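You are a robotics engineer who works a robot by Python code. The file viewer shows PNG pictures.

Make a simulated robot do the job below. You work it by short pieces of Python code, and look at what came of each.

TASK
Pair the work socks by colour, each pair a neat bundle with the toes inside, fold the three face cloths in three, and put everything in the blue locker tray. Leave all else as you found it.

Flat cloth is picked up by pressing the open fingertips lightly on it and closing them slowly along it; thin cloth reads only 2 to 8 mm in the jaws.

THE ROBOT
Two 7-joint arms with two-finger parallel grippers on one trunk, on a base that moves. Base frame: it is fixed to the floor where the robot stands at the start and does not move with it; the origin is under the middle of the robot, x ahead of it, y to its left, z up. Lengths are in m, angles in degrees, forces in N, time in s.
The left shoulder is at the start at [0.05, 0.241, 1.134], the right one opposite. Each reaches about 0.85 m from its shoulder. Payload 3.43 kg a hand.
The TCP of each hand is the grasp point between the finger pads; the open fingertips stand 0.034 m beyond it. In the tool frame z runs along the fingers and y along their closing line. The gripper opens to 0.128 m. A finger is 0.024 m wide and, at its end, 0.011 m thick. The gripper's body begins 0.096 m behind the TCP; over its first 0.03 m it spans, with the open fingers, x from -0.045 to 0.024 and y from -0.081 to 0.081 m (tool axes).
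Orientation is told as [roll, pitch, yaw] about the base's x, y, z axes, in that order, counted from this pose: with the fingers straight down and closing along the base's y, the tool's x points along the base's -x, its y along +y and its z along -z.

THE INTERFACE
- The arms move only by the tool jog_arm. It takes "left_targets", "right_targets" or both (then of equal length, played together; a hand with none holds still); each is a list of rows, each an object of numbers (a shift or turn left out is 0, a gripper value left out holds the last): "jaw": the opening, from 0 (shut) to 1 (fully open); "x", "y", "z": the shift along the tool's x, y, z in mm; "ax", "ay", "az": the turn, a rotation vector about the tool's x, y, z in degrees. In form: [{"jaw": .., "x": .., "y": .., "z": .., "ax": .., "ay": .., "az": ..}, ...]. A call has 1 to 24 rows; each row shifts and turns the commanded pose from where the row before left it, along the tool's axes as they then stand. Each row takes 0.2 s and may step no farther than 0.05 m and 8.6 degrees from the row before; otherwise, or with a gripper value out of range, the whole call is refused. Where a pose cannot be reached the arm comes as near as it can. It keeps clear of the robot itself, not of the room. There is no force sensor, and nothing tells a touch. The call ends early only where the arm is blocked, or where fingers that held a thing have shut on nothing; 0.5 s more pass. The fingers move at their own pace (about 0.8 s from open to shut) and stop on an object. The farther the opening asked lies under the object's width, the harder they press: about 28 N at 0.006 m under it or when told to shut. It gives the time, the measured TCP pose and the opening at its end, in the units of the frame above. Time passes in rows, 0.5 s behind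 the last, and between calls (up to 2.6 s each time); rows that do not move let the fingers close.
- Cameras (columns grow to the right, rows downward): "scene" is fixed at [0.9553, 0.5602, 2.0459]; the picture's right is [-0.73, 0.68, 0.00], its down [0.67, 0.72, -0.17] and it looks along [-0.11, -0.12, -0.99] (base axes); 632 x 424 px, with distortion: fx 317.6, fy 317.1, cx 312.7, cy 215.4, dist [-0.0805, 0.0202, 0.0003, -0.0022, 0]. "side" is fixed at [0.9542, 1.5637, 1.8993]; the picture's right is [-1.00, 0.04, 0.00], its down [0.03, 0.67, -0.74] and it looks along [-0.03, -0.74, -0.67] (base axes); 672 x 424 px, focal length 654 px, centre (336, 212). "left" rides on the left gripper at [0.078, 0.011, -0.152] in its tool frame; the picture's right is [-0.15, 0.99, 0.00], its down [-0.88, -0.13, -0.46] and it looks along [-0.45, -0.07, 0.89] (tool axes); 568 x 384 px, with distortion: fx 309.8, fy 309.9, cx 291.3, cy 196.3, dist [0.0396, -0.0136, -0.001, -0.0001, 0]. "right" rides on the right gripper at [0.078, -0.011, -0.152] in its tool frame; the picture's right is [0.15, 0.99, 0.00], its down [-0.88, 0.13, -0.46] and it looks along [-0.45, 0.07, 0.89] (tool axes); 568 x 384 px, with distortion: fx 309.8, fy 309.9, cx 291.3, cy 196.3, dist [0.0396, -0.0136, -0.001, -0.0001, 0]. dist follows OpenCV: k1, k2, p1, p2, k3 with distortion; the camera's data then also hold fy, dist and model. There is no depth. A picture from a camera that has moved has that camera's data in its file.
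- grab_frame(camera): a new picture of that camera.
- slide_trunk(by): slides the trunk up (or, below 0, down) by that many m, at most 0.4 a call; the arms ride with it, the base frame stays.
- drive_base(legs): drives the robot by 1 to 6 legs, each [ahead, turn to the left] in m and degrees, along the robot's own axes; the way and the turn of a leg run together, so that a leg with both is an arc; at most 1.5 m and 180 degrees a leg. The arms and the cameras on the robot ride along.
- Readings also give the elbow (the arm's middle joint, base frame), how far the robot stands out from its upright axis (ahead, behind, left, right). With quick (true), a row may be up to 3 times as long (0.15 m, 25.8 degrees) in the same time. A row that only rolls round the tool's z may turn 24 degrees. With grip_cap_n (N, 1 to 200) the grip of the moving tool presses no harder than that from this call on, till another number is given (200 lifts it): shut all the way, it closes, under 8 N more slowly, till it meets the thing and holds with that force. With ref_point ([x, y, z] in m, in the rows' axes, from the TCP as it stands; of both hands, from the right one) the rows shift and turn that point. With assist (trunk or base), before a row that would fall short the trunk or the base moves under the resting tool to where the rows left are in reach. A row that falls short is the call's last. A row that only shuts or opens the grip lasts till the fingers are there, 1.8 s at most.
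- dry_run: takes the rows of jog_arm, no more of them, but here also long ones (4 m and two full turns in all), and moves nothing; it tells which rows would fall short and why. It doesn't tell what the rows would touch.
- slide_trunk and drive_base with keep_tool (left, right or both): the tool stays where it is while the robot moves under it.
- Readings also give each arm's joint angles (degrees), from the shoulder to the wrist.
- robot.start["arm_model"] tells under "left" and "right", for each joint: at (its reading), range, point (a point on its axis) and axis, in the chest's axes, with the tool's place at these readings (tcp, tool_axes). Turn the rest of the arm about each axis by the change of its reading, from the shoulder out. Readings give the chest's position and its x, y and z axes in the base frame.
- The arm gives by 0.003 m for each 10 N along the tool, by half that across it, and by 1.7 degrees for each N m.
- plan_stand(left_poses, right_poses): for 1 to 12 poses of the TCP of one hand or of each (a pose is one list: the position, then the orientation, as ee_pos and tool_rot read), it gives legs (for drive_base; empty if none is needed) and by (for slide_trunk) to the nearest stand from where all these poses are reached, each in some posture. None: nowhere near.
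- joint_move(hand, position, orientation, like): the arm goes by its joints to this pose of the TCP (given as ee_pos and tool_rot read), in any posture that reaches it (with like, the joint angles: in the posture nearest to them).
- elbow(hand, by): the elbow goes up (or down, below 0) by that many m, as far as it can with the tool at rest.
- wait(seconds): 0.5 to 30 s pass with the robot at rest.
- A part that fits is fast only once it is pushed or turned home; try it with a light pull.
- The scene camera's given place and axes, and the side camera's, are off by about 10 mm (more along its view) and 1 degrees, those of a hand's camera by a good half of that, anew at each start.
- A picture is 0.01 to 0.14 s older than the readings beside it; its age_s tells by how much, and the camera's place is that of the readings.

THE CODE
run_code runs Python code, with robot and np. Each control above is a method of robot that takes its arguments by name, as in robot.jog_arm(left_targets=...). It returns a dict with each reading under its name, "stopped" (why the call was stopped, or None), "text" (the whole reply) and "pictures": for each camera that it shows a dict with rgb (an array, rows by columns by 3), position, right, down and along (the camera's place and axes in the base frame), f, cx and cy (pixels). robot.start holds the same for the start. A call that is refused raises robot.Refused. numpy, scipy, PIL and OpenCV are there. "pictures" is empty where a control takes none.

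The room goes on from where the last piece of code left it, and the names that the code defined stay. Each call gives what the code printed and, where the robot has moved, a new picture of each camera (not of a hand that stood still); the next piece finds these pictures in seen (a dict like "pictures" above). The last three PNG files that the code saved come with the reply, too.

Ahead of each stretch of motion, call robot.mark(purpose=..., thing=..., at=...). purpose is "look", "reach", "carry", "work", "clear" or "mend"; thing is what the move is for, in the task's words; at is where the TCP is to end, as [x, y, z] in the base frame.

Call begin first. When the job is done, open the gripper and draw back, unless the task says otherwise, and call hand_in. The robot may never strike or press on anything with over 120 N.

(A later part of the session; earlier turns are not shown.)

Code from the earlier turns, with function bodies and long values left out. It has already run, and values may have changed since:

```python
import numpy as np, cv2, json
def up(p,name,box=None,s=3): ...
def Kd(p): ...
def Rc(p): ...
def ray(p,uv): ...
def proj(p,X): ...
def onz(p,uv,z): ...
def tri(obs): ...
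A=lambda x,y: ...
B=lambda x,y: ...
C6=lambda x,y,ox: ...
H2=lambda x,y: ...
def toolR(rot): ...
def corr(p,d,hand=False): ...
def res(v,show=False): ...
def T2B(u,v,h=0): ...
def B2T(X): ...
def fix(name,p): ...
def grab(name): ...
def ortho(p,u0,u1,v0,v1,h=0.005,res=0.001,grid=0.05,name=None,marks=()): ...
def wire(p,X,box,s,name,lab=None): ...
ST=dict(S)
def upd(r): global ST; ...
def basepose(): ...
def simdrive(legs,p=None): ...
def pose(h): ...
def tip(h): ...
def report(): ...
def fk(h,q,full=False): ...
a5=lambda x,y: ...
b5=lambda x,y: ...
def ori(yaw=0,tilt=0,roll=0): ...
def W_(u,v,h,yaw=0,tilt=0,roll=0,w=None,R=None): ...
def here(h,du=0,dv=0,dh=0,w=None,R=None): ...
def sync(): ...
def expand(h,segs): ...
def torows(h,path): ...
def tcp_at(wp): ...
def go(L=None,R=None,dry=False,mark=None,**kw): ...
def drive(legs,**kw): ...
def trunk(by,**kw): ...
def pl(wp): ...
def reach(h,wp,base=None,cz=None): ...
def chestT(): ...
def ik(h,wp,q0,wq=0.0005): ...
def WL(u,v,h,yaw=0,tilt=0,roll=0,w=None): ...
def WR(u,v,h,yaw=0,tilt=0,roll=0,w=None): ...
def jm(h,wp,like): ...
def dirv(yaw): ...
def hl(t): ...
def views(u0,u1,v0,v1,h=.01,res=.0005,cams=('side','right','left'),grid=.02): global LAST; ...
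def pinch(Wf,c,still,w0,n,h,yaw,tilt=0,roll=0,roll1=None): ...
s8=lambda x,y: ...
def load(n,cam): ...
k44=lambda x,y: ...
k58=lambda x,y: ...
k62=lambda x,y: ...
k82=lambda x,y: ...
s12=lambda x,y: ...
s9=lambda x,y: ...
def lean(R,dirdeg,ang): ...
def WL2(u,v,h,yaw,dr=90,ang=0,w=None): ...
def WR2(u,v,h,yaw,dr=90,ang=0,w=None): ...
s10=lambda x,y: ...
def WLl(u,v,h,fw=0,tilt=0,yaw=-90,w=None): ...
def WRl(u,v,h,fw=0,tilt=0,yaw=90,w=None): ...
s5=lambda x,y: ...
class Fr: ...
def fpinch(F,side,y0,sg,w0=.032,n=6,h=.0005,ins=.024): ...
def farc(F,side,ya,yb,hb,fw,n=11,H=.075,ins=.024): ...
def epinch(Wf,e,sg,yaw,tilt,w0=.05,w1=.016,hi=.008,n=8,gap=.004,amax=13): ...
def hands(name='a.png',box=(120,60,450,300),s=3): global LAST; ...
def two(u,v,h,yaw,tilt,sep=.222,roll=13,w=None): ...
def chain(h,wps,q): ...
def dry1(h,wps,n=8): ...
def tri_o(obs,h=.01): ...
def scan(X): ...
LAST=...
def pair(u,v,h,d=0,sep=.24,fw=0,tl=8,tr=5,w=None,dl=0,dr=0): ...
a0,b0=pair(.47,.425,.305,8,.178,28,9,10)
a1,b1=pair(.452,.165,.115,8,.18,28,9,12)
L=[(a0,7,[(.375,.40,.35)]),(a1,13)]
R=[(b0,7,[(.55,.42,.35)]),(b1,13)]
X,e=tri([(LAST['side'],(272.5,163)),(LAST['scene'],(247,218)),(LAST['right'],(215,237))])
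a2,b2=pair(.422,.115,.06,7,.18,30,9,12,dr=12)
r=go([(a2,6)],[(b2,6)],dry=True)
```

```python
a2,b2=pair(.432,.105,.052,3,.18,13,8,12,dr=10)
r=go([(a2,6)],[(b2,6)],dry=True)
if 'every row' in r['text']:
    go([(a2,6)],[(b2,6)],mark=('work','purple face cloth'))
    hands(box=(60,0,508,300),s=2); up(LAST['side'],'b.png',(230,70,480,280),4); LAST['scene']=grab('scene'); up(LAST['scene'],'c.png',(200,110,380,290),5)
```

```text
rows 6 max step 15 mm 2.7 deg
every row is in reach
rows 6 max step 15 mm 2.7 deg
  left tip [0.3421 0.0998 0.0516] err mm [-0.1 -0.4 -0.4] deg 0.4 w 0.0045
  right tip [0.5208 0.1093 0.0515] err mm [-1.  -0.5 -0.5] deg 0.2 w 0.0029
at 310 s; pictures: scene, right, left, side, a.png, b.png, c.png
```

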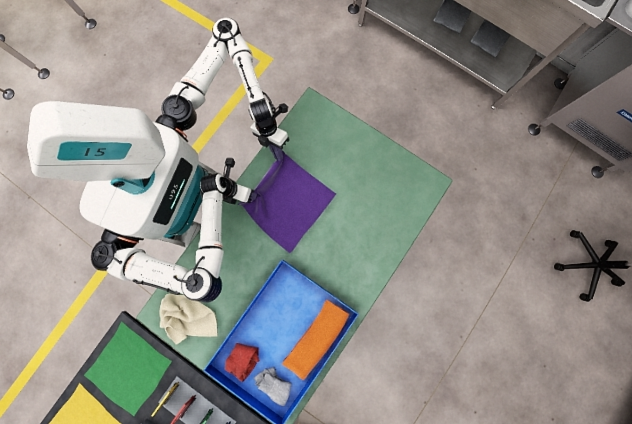

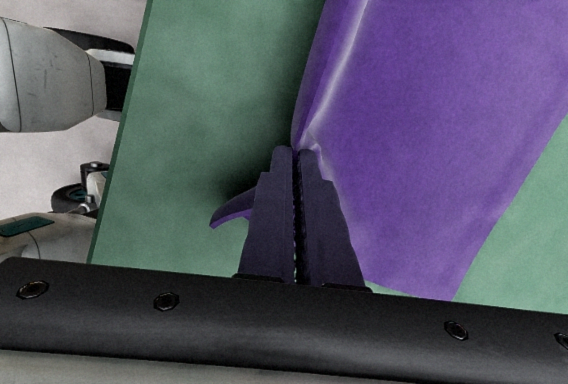

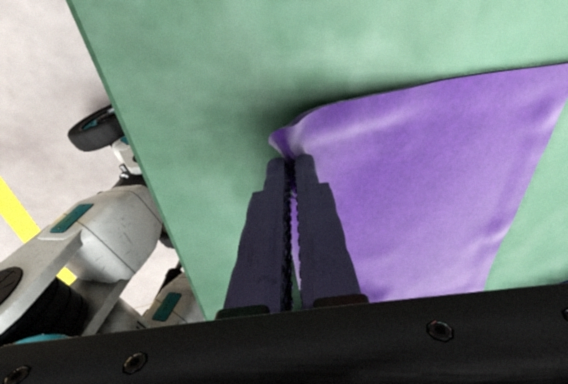

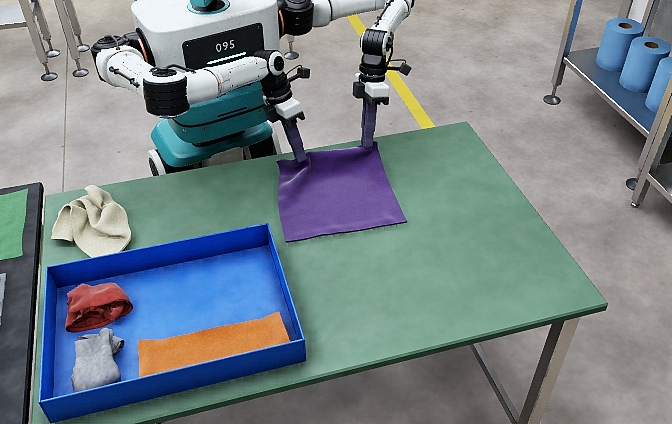

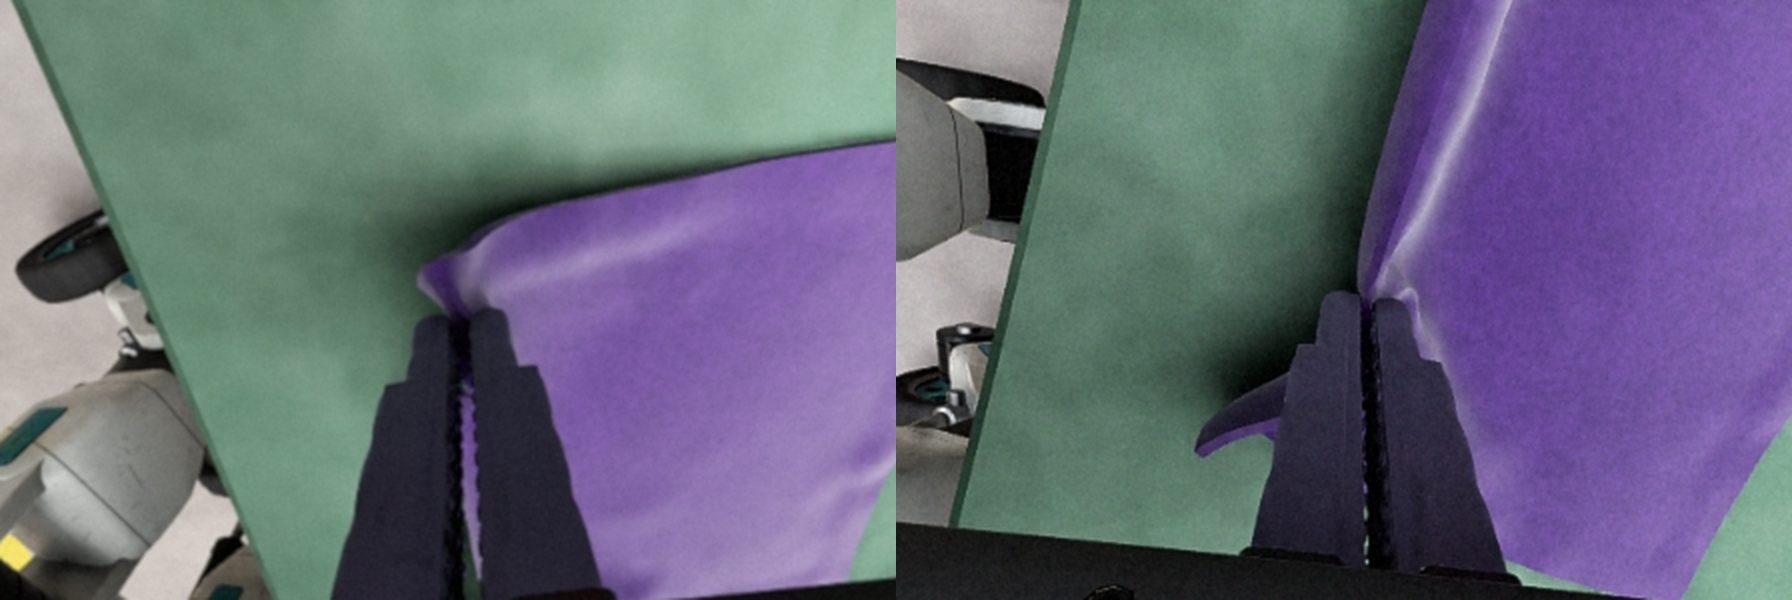

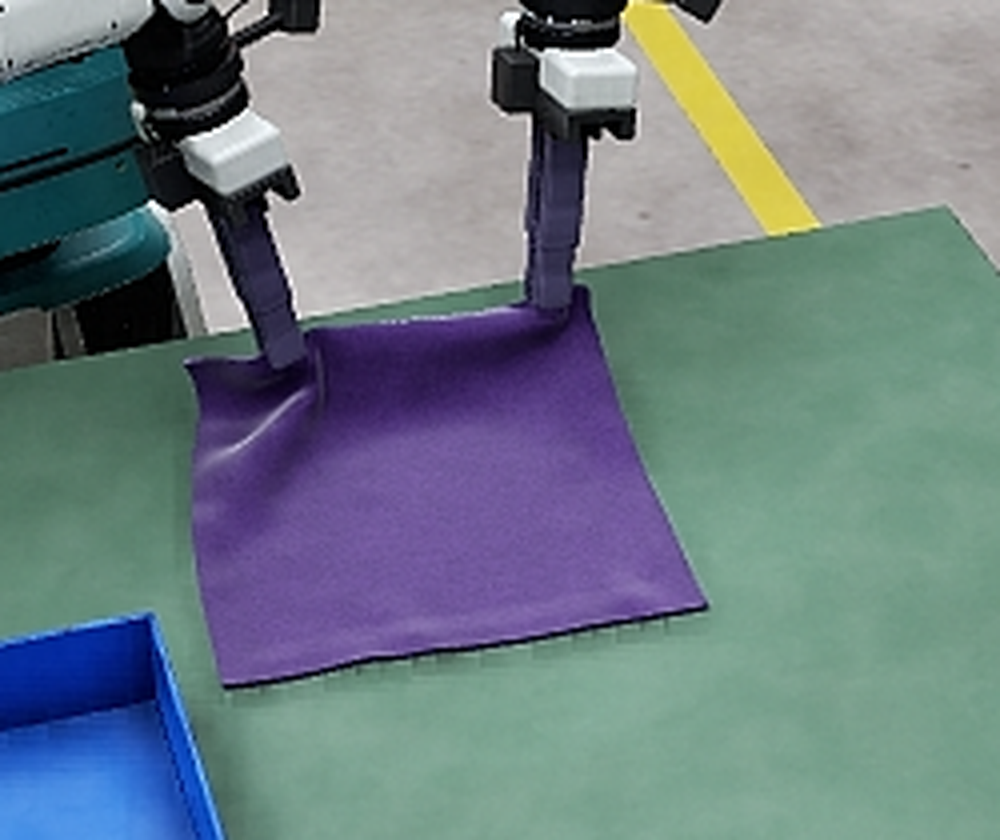

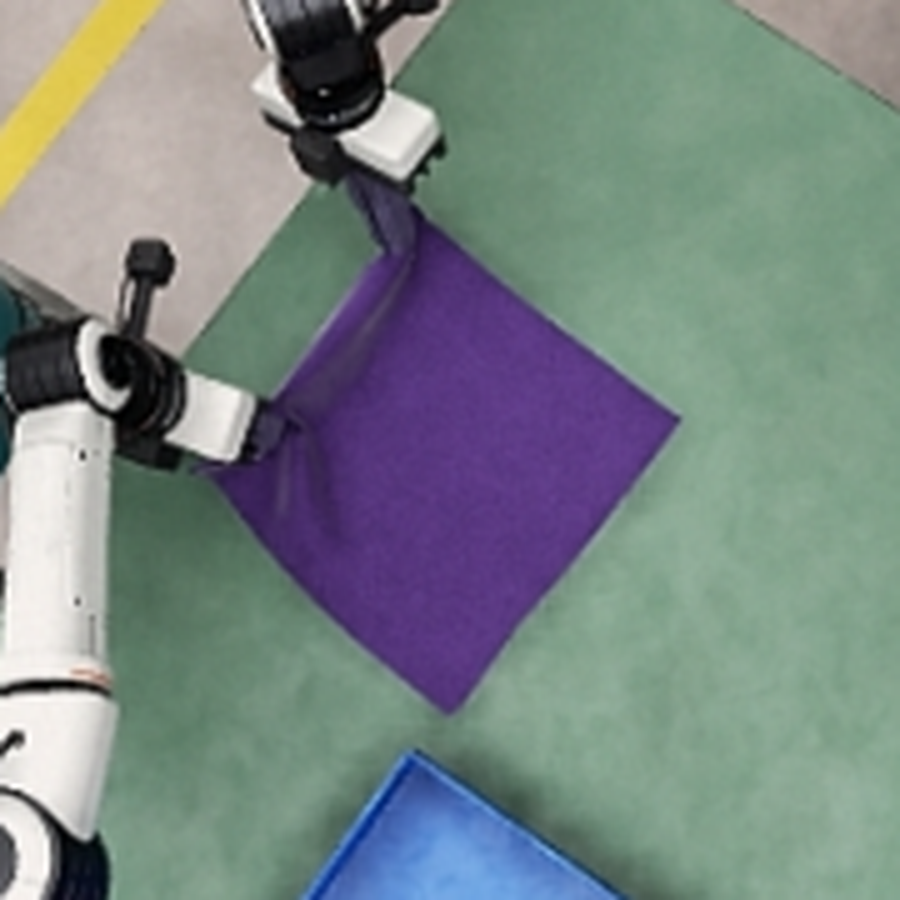

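```python
views(.26,.68,.0,.40,h=.004,res=.0005,cams=('side','left','scene'))
```

```text
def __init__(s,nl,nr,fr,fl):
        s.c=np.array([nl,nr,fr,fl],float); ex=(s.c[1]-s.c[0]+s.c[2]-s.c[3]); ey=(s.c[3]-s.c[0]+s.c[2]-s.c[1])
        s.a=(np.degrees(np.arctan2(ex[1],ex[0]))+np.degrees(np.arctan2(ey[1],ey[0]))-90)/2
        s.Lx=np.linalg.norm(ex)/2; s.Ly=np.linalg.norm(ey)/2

at 310 s; pictures: a.png, b.png, c.png
```

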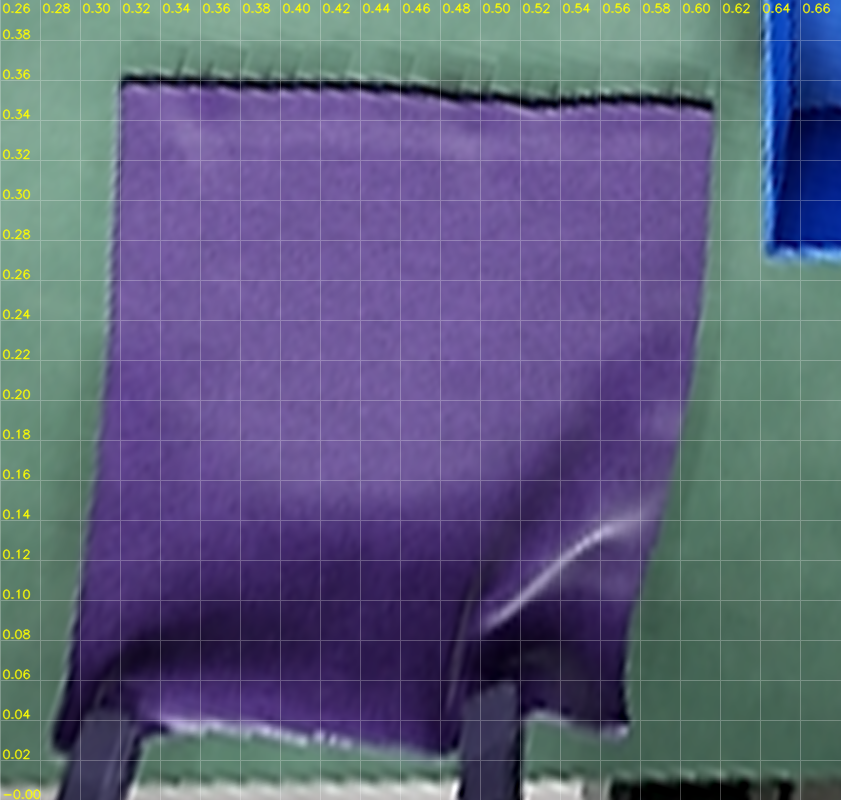

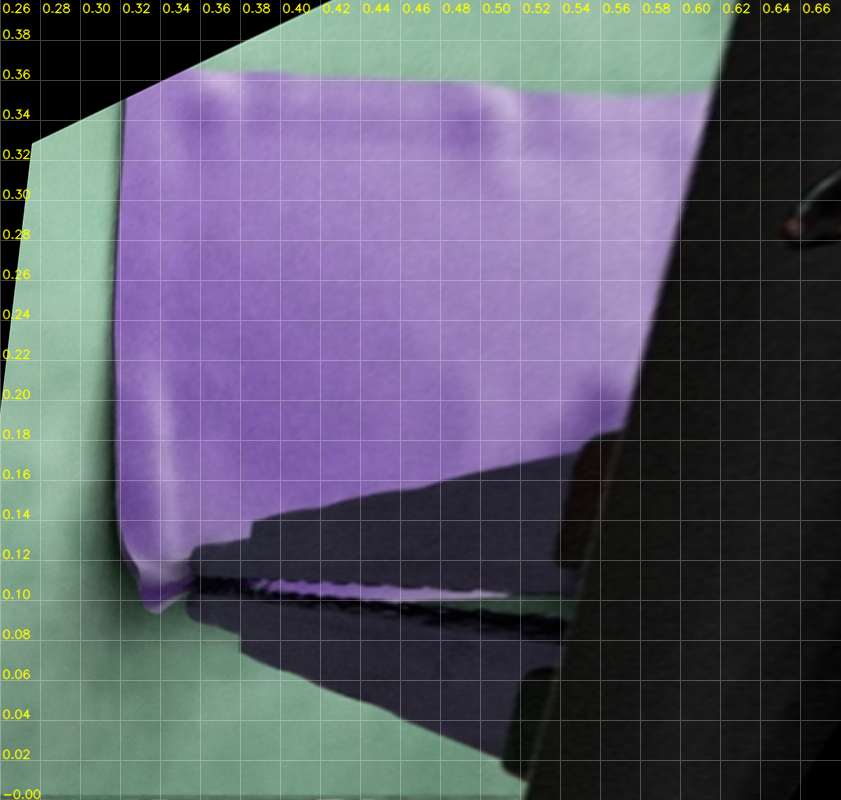

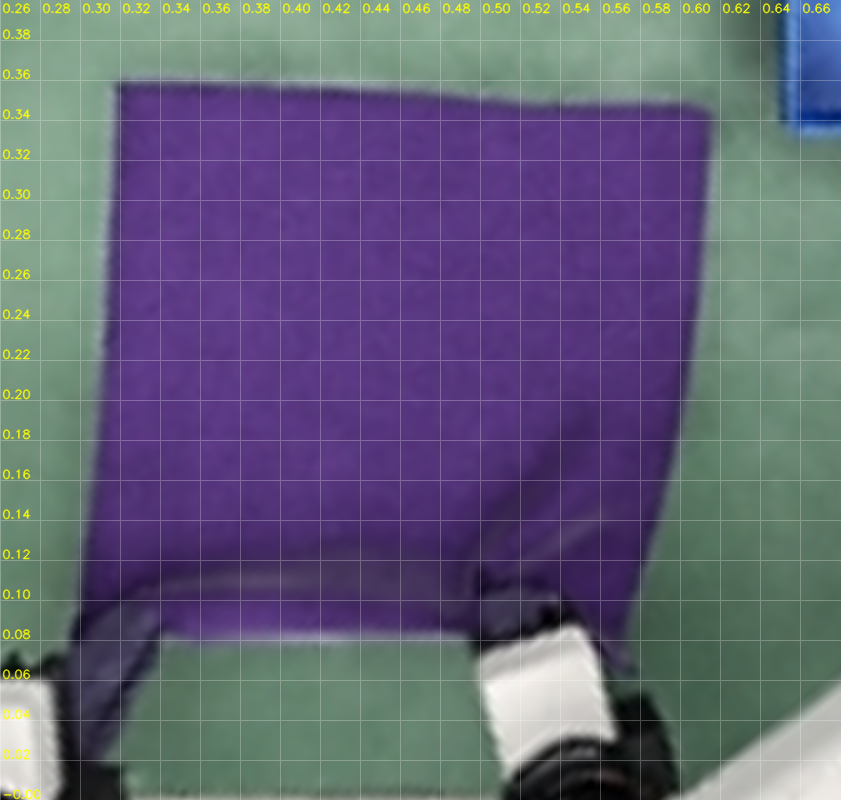

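```python
F=Fr((.308,.066),(.604,.052),(.617,.349),(.321,.363)); print(F.a,F.Lx,F.Ly)
L=[(WLl(.336,.089,.014,4,3,-92.5),4)]
R=[(WRl(.514,.082,.016,4,10,88),4),(WRl(.514,.078,.018,3,10,88,w=.032),4),(None,1),(F.W('R',.013,.035,3),4,[(.525,.074,.05)])]
r=go(L,R,dry=True)
if 'every row' in r['text']:
    go(L,R,mark=('work','purple face cloth'))
    views(.26,.68,.0,.40,h=.004,res=.0005,cams=('side','right','left'))
```

```text
-2.6071068839271447 0.2963308961279604 0.297284375640564
rows 13 max step 18 mm 4.4 deg
every row is in reach
rows 13 max step 18 mm 4.4 deg
  left tip [0.3348 0.088  0.014 ] err mm [-1.1 -0.9  0. ] deg 0.3 w 0.0045
  right tip [0.5801 0.0659 0.0346] err mm [-0.3 -0.2 -0.5] deg 0.3 w 0.0323
at 313 s; pictures: scene, right, left, side, a.png, b.png, c.png
```

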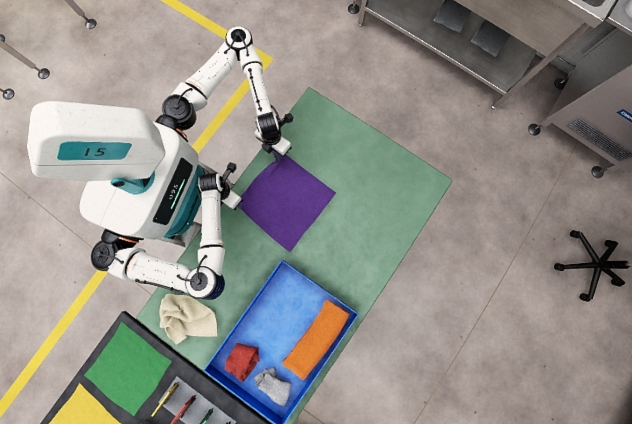

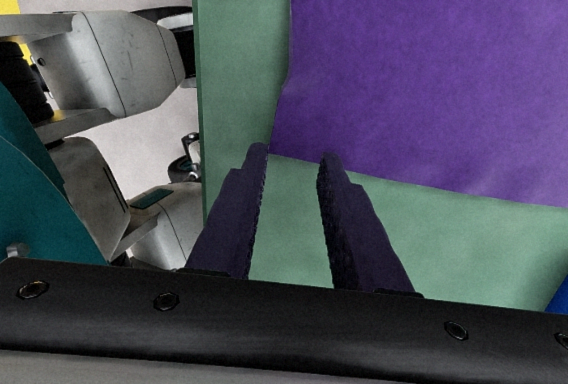

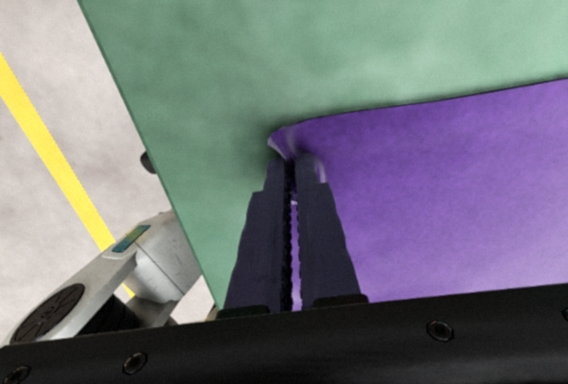

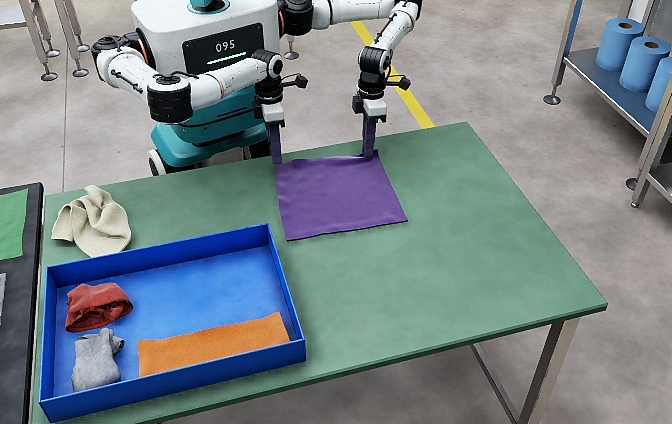

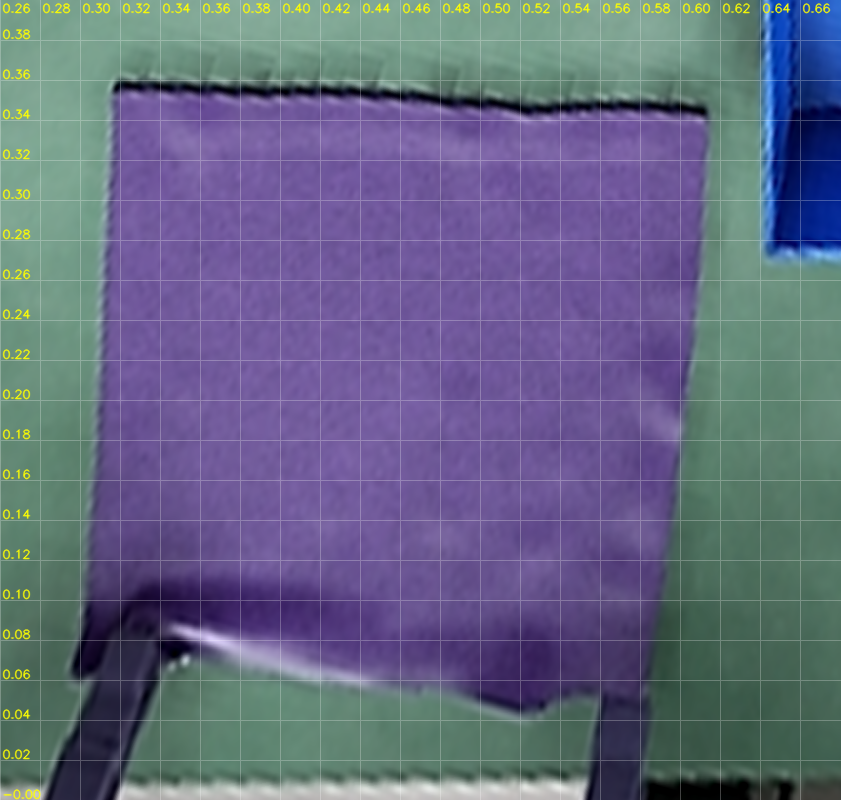

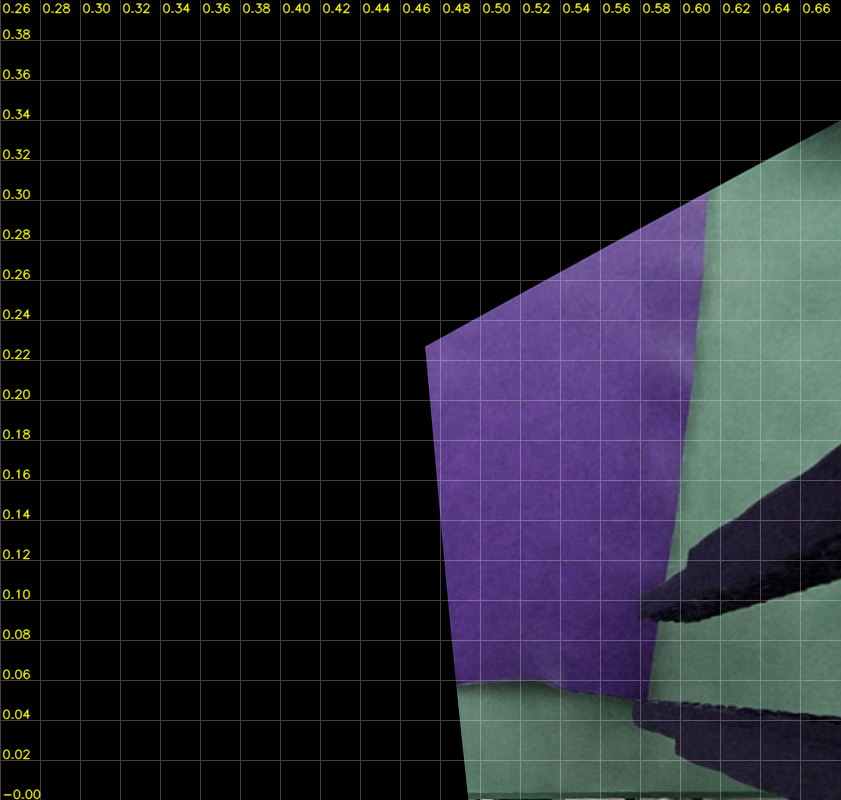

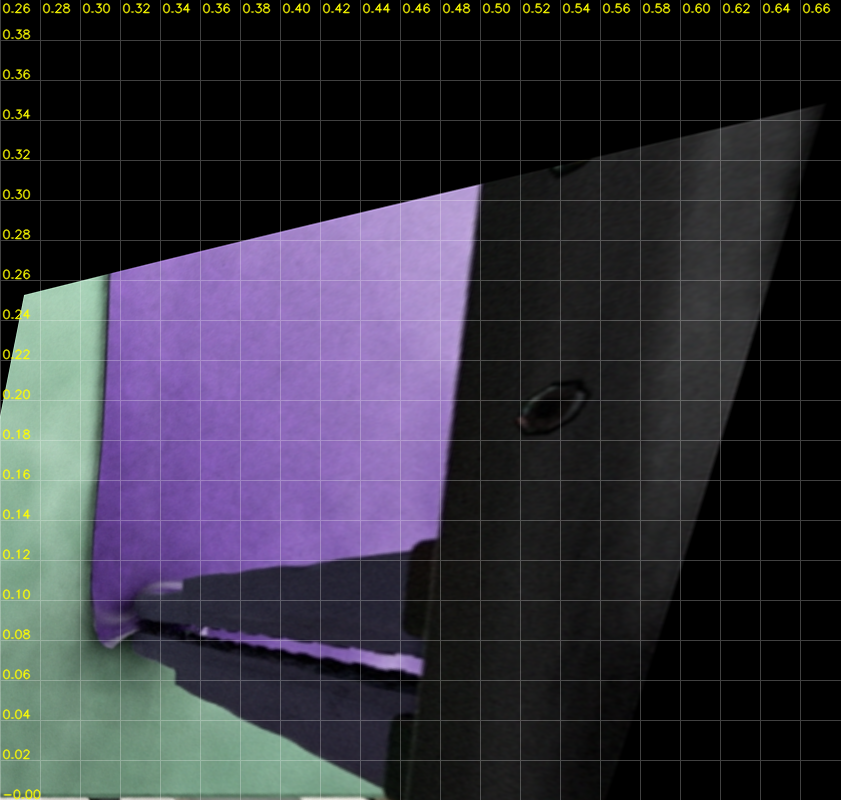

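```python
cr=(.5625,.066)
R=[(WR(*cr,.015,85,0),2),(WR(*cr,.001,85,0),2)]+pinch(WR,cr,1,.032,6,.0005,85,0)
r=go(None,R,dry=True)
if 'every row' in r['text']:
    go(None,R,mark=('reach','purple face cloth')); hands()
    ortho(LAST['side'],.26,.68,.0,.40,h=.004,res=.0005,grid=.02,name='b.png')
```

```text
rows 12 max step 13 mm 1.9 deg
every row is in reach
rows 12 max step 13 mm 1.9 deg
  right tip [0.5623 0.0764 0.0037] err mm [-1.2 -1.6  3.2] deg 0.2 w 0.0038
at 316 s; pictures: scene, right, side, a.png, b.png
```

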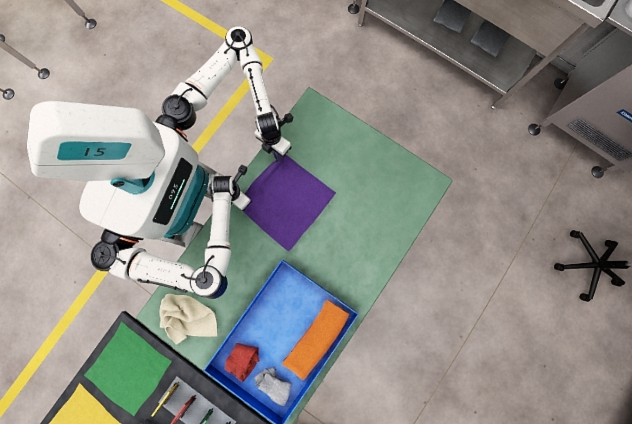

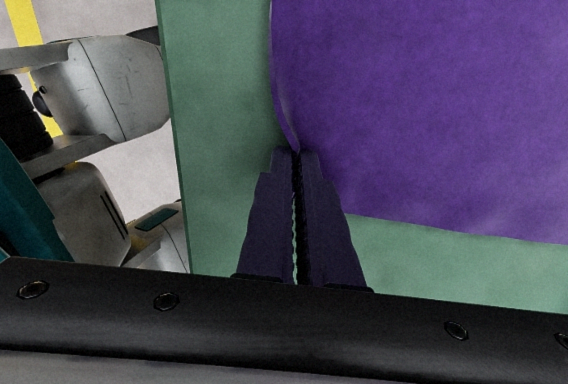

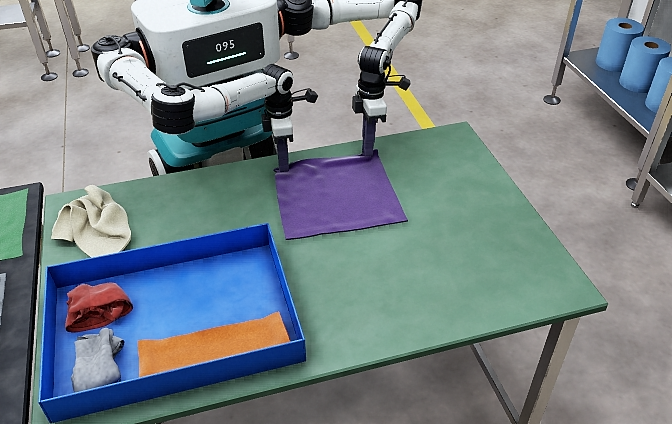

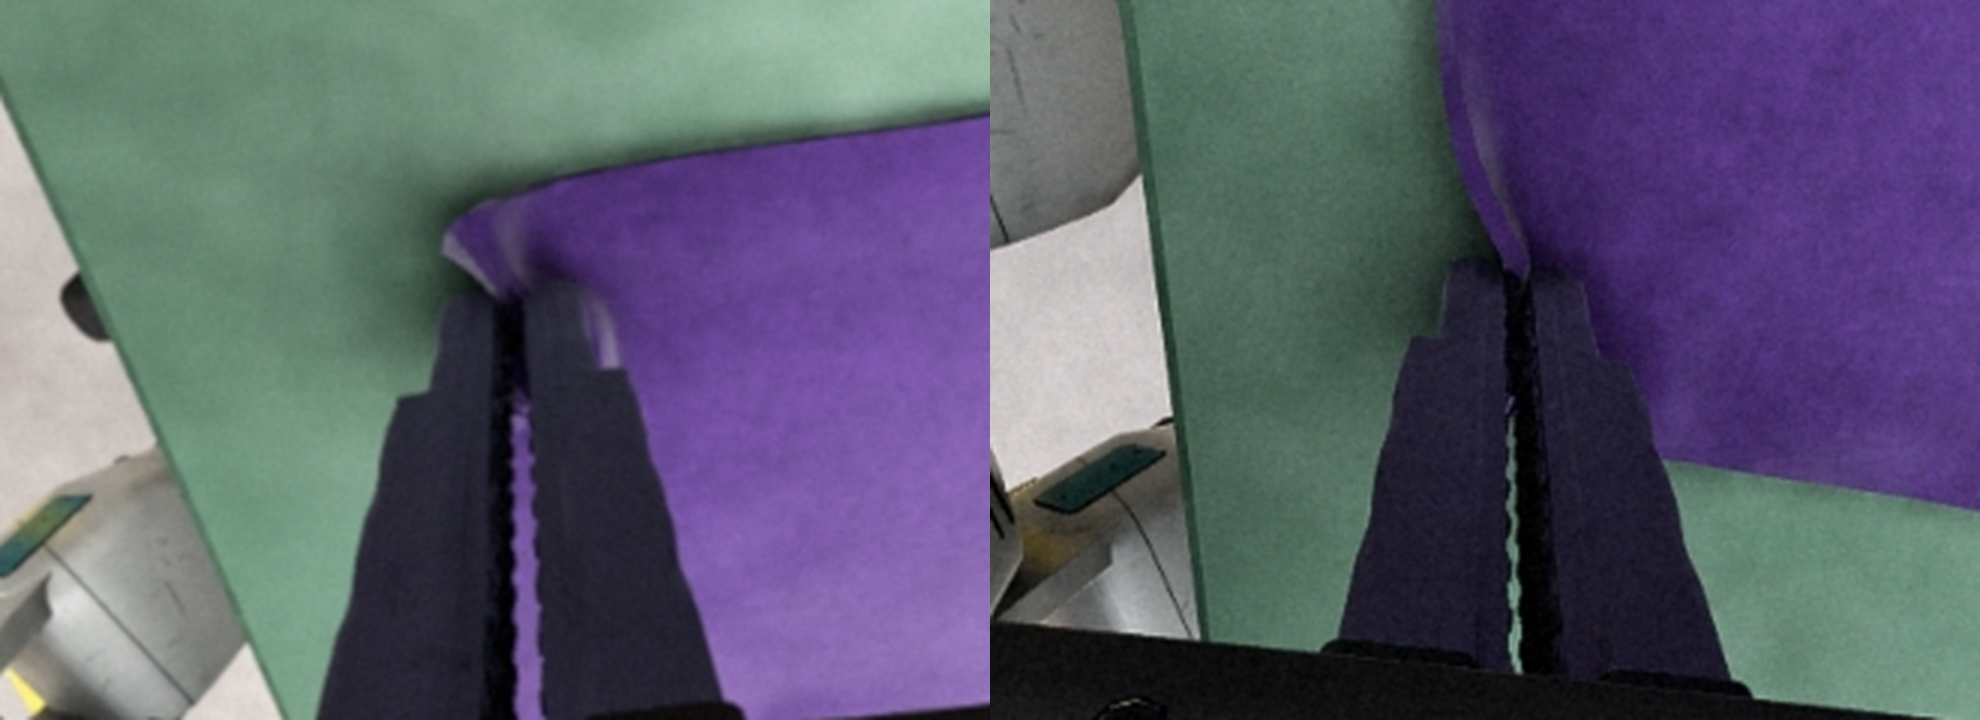

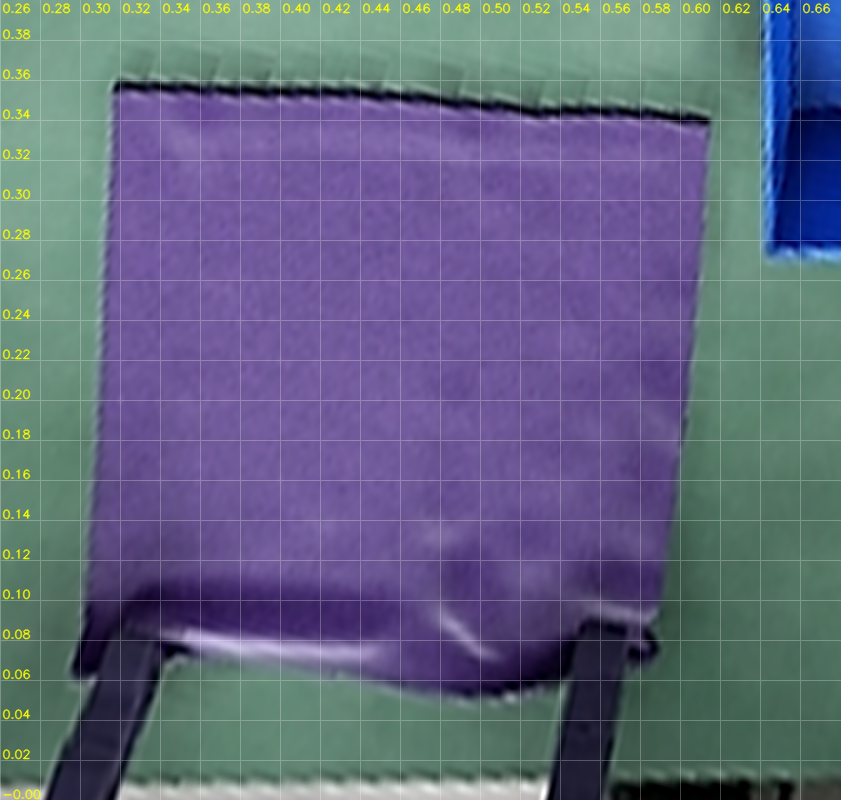

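```python
F=Fr((.301,.062),(.590,.046),(.615,.342),(.317,.359)); print(F.a,F.Lx,F.Ly)
INS={'L':.031,'R':.024}
S_={s:[farc(F,s,.03,.156,.016,-22,ins=INS[s])] for s in 'LR'}
print(np.linalg.norm(F.P('L',.156,INS['L'])-F.P('R',.156,INS['R'])))
r=go(S_['L'],S_['R'],dry=True)
if 'every row' in r['text']:
    go(S_['L'],S_['R'],mark=('work','purple face cloth'))
    views(.26,.68,.0,.40,h=.008,res=.0005,cams=('side','right','left'))
```

```text
-3.586402254150471 0.29396343310010514 0.2972078397350918
0.23919218809976273
rows 11 max step 17 mm 2.4 deg
every row is in reach
rows 11 max step 17 mm 2.4 deg
  left tip [0.3408 0.2153 0.017 ] err mm [ 0.3 -0.4  1. ] deg 0.5 w 0.0045
  right tip [0.5776 0.2027 0.0168] err mm [-1.4 -0.2  0.8] deg 0.3 w 0.0029
at 319 s; pictures: scene, right, left, side, a.png, b.png, c.png
```

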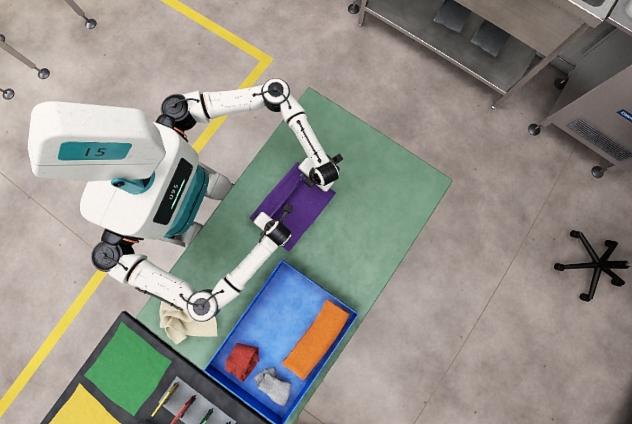

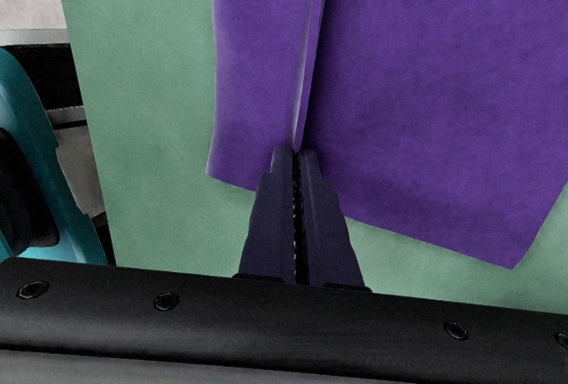

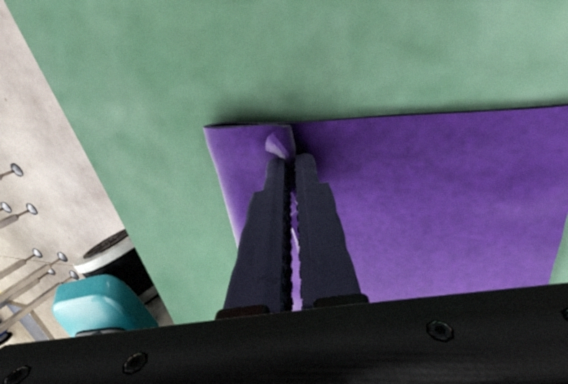

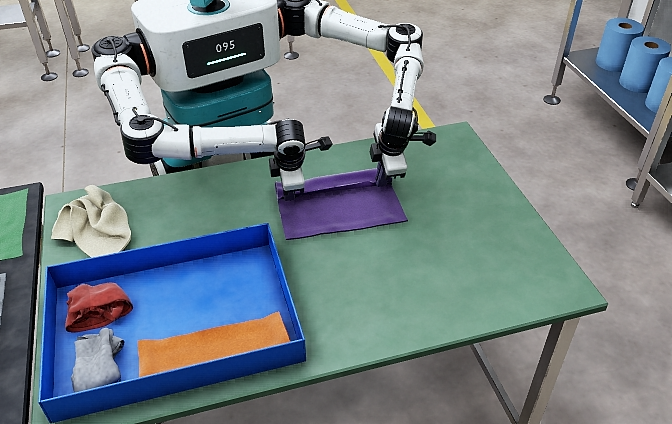

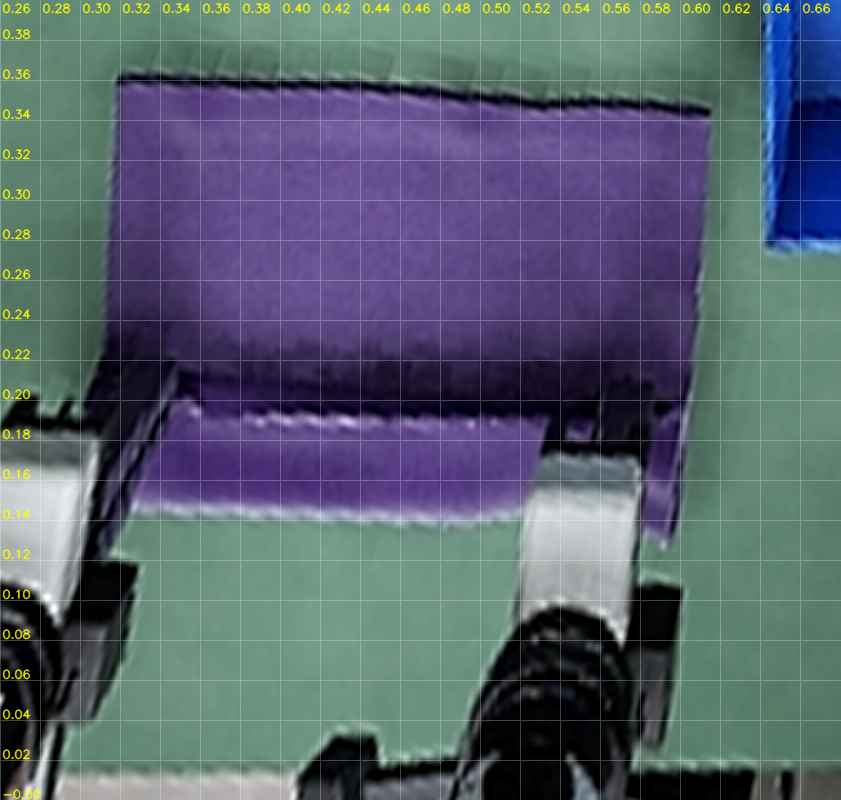

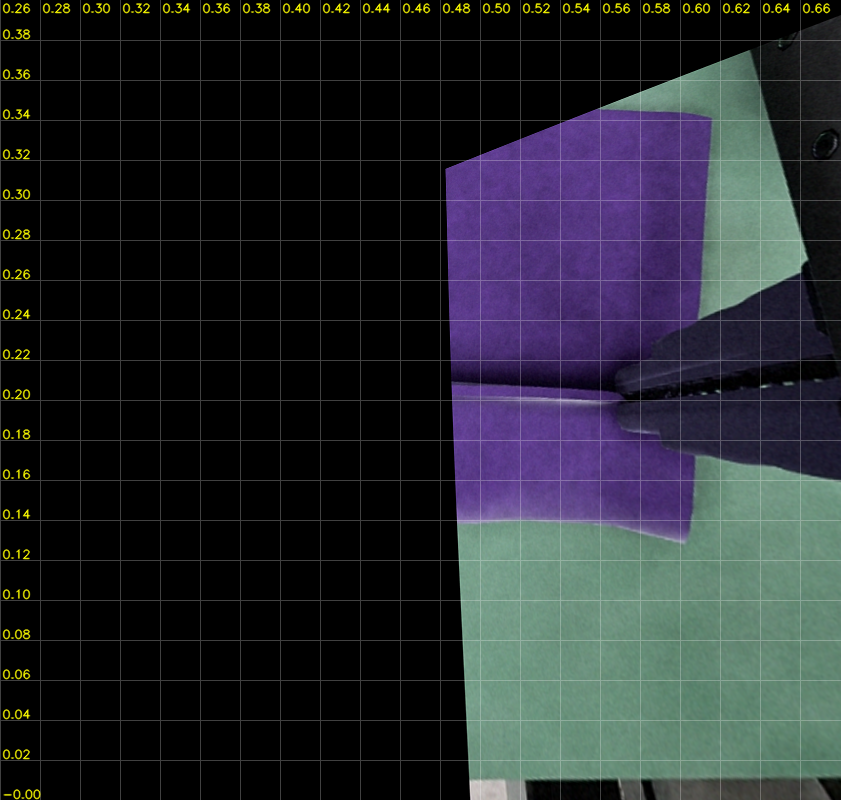

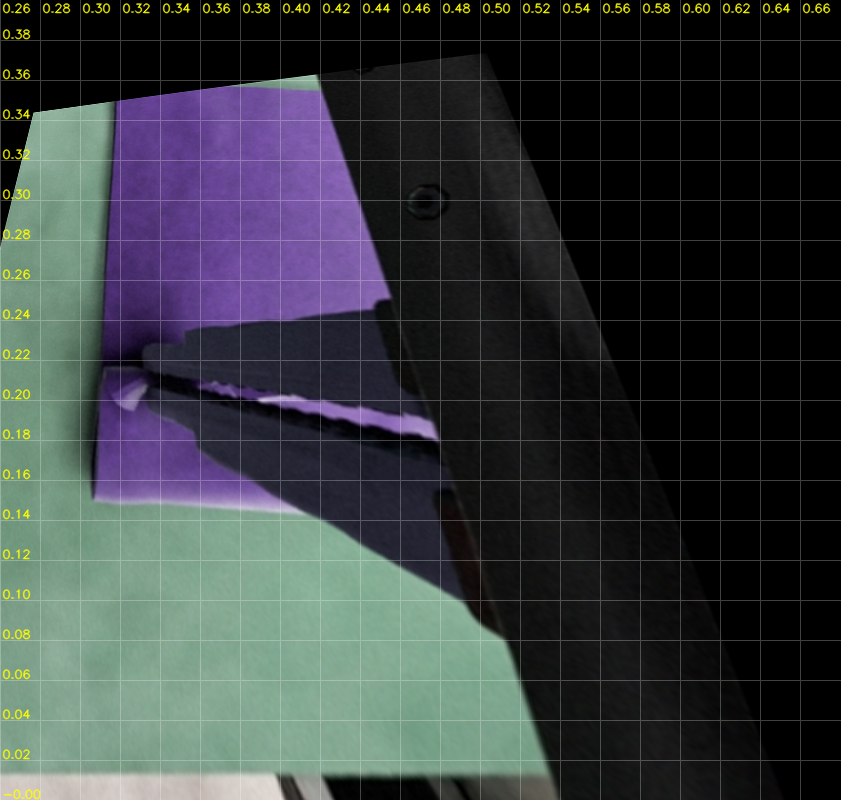

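```python
def rel1(F,s,ins):
    return [(F.W(s,.172,.017,-22,w=.034,ins=ins),4),(None,1),(F.W(s,.20,.024,-20,ins=ins),2),(F.W(s,.283,.04,-3,w=.032),5,[(*F.P(s,.225),.06)])]
S_={s:rel1(F,s,INS[s]) for s in 'LR'}
r=go(S_['L'],S_['R'],dry=True)
if 'every row' in r['text']:
    go(S_['L'],S_['R'],mark=('work','purple face cloth'))
    views(.26,.68,.08,.40,h=.005,res=.0005,cams=('side','right','left'))
```

```text
rows 12 max step 18 mm 3.4 deg
every row is in reach
rows 12 max step 18 mm 3.4 deg
  left tip [0.3398 0.3423 0.0396] err mm [-0.4 -0.6 -0.5] deg 0.3 w 0.0336
  right tip [0.5894 0.329  0.0397] err mm [-0.6 -0.6 -0.3] deg 0.3 w 0.0314
at 322 s; pictures: scene, right, left, side, a.png, b.png, c.png
```

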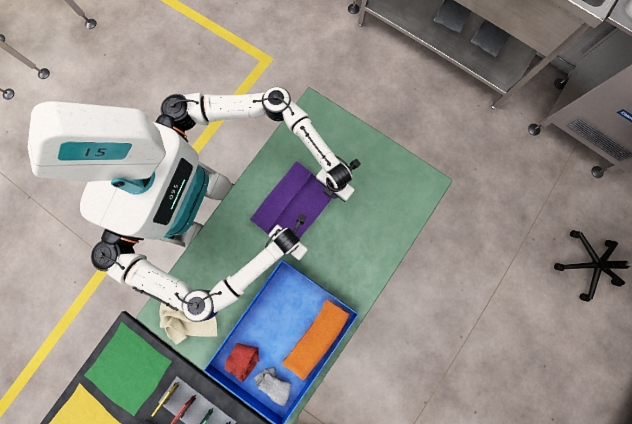

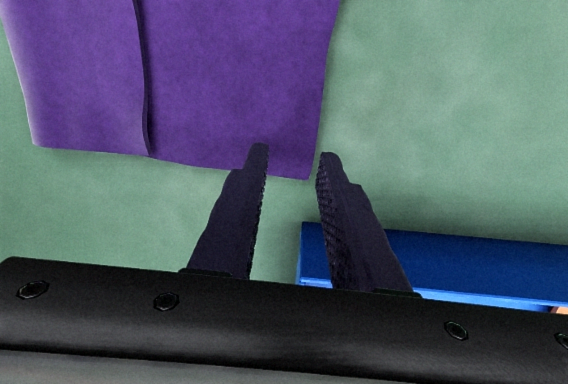

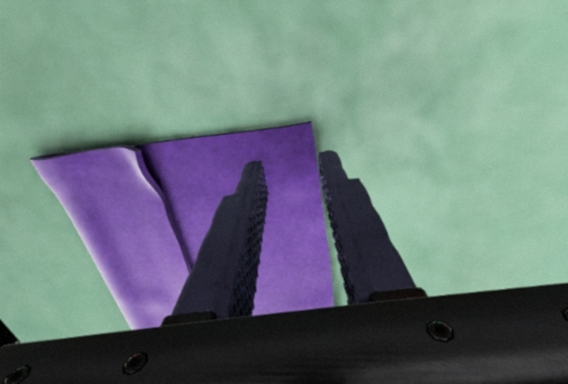

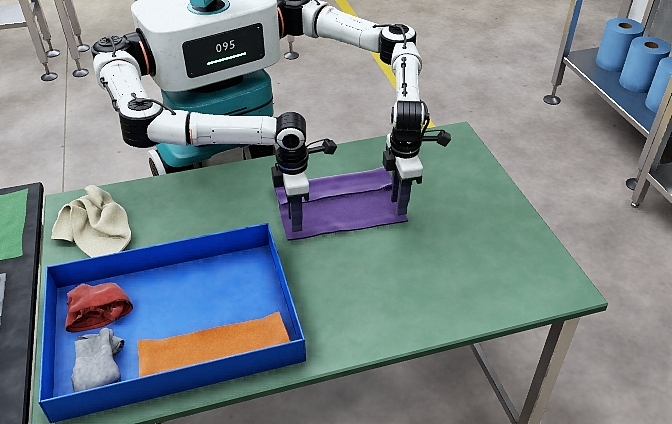

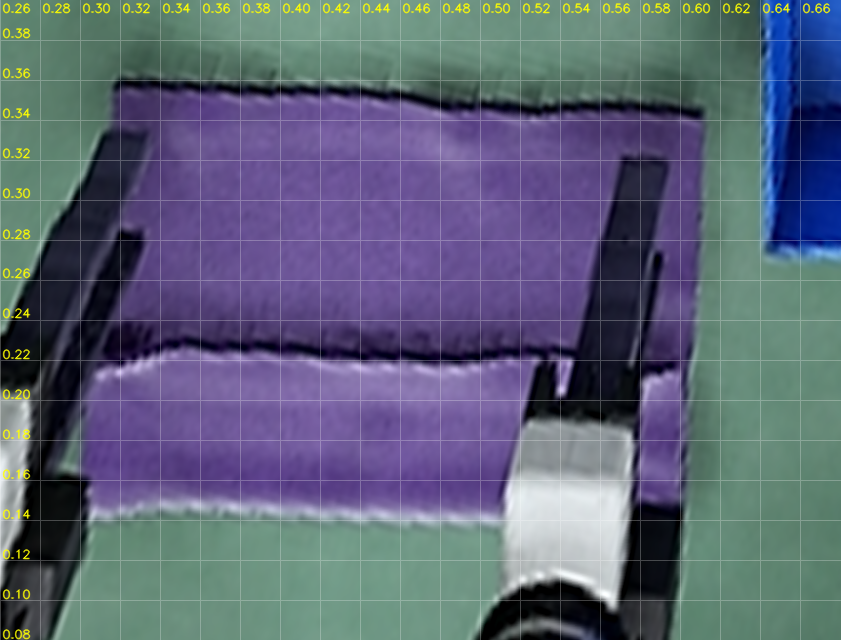

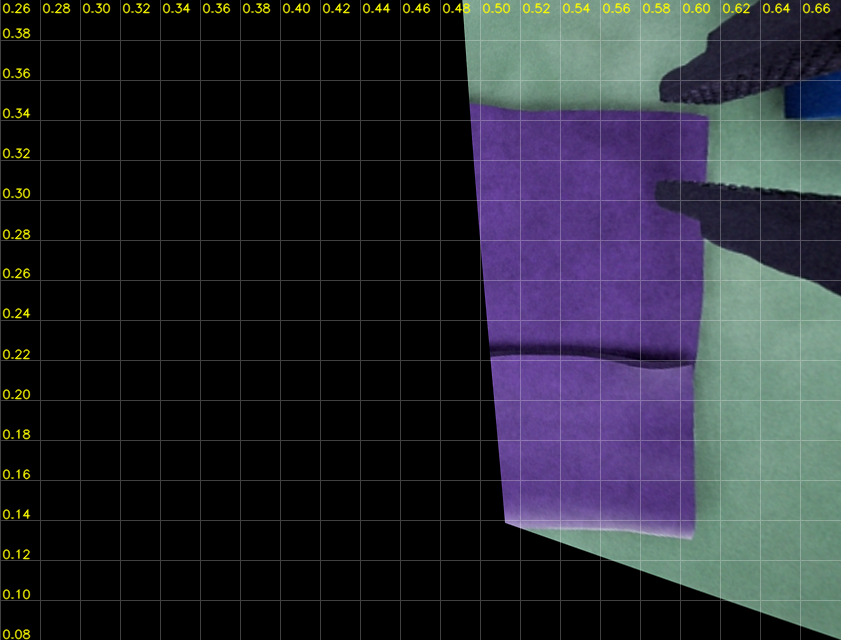

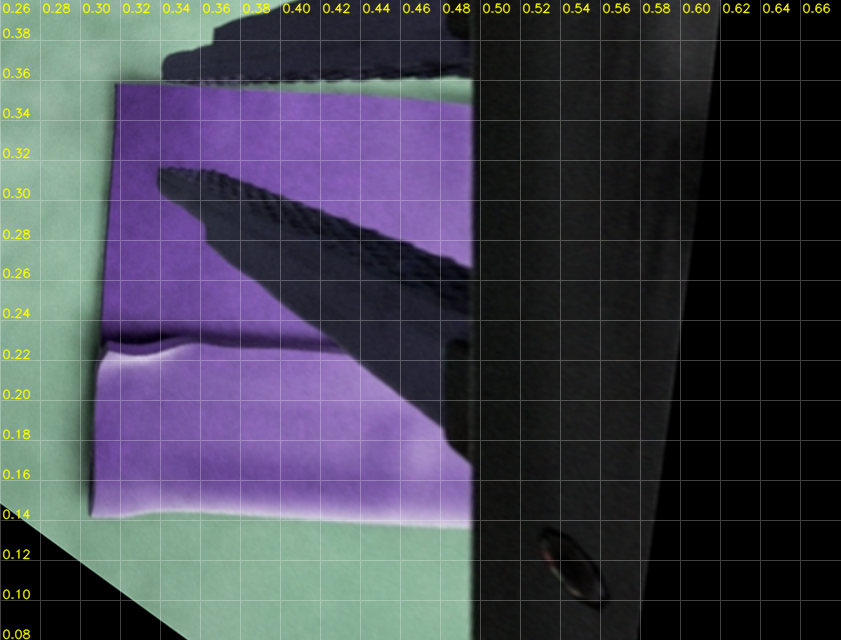

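```python
F=Fr((.303,.061),(.603,.047),(.614,.344),(.317,.358)); print(F.a,F.Lx,F.Ly)
S_={}
for s in 'LR':
    yc,cl=fpinch(F,s,.297,-1)
    S_[s]=[(F.W(s,yc,.015,-3),2),(F.W(s,yc,.001,-3),2)]+cl
YB={'L':.122,'R':.126}
S2={s:[farc(F,s,.272,YB[s],.028,22,n=12,H=.09)] for s in 'LR'}
r=go(S_['L']+S2['L'],S_['R']+S2['R'],dry=True)
if 'every row' in r['text']:
    go(S_['L'],S_['R'],mark=('reach','purple face cloth'))
    if min(ST['left_grip_width'],ST['right_grip_width'])>.002:
        go(S2['L'],S2['R'],mark=('work','purple face cloth'))
    views(.26,.68,.08,.40,h=.012,res=.0005,cams=('side','right','left'))
```

```text
-2.547643822774319 0.2988281278594771 0.2972629307532306
rows 24 max step 18 mm 1.8 deg
every row is in reach
rows 12 max step 13 mm 0.5 deg
  left tip [0.3394 0.3304 0.0031] err mm [-0.3 -0.2  2.6] deg 0.1 w 0.0045
  right tip [0.5881 0.3193 0.0038] err mm [-0.9  0.4  3.3] deg 0.2 w 0.0048
rows 12 max step 18 mm 1.8 deg
  left tip [0.3328 0.18   0.0278] err mm [ 0.1 -1.6 -0.1] deg 0.3 w 0.0045
  right tip [0.5833 0.1734 0.028 ] err mm [-0.3 -0.3  0.1] deg 0.5 w 0.0026
at 328 s; pictures: scene, right, left, side, a.png, b.png, c.png
```

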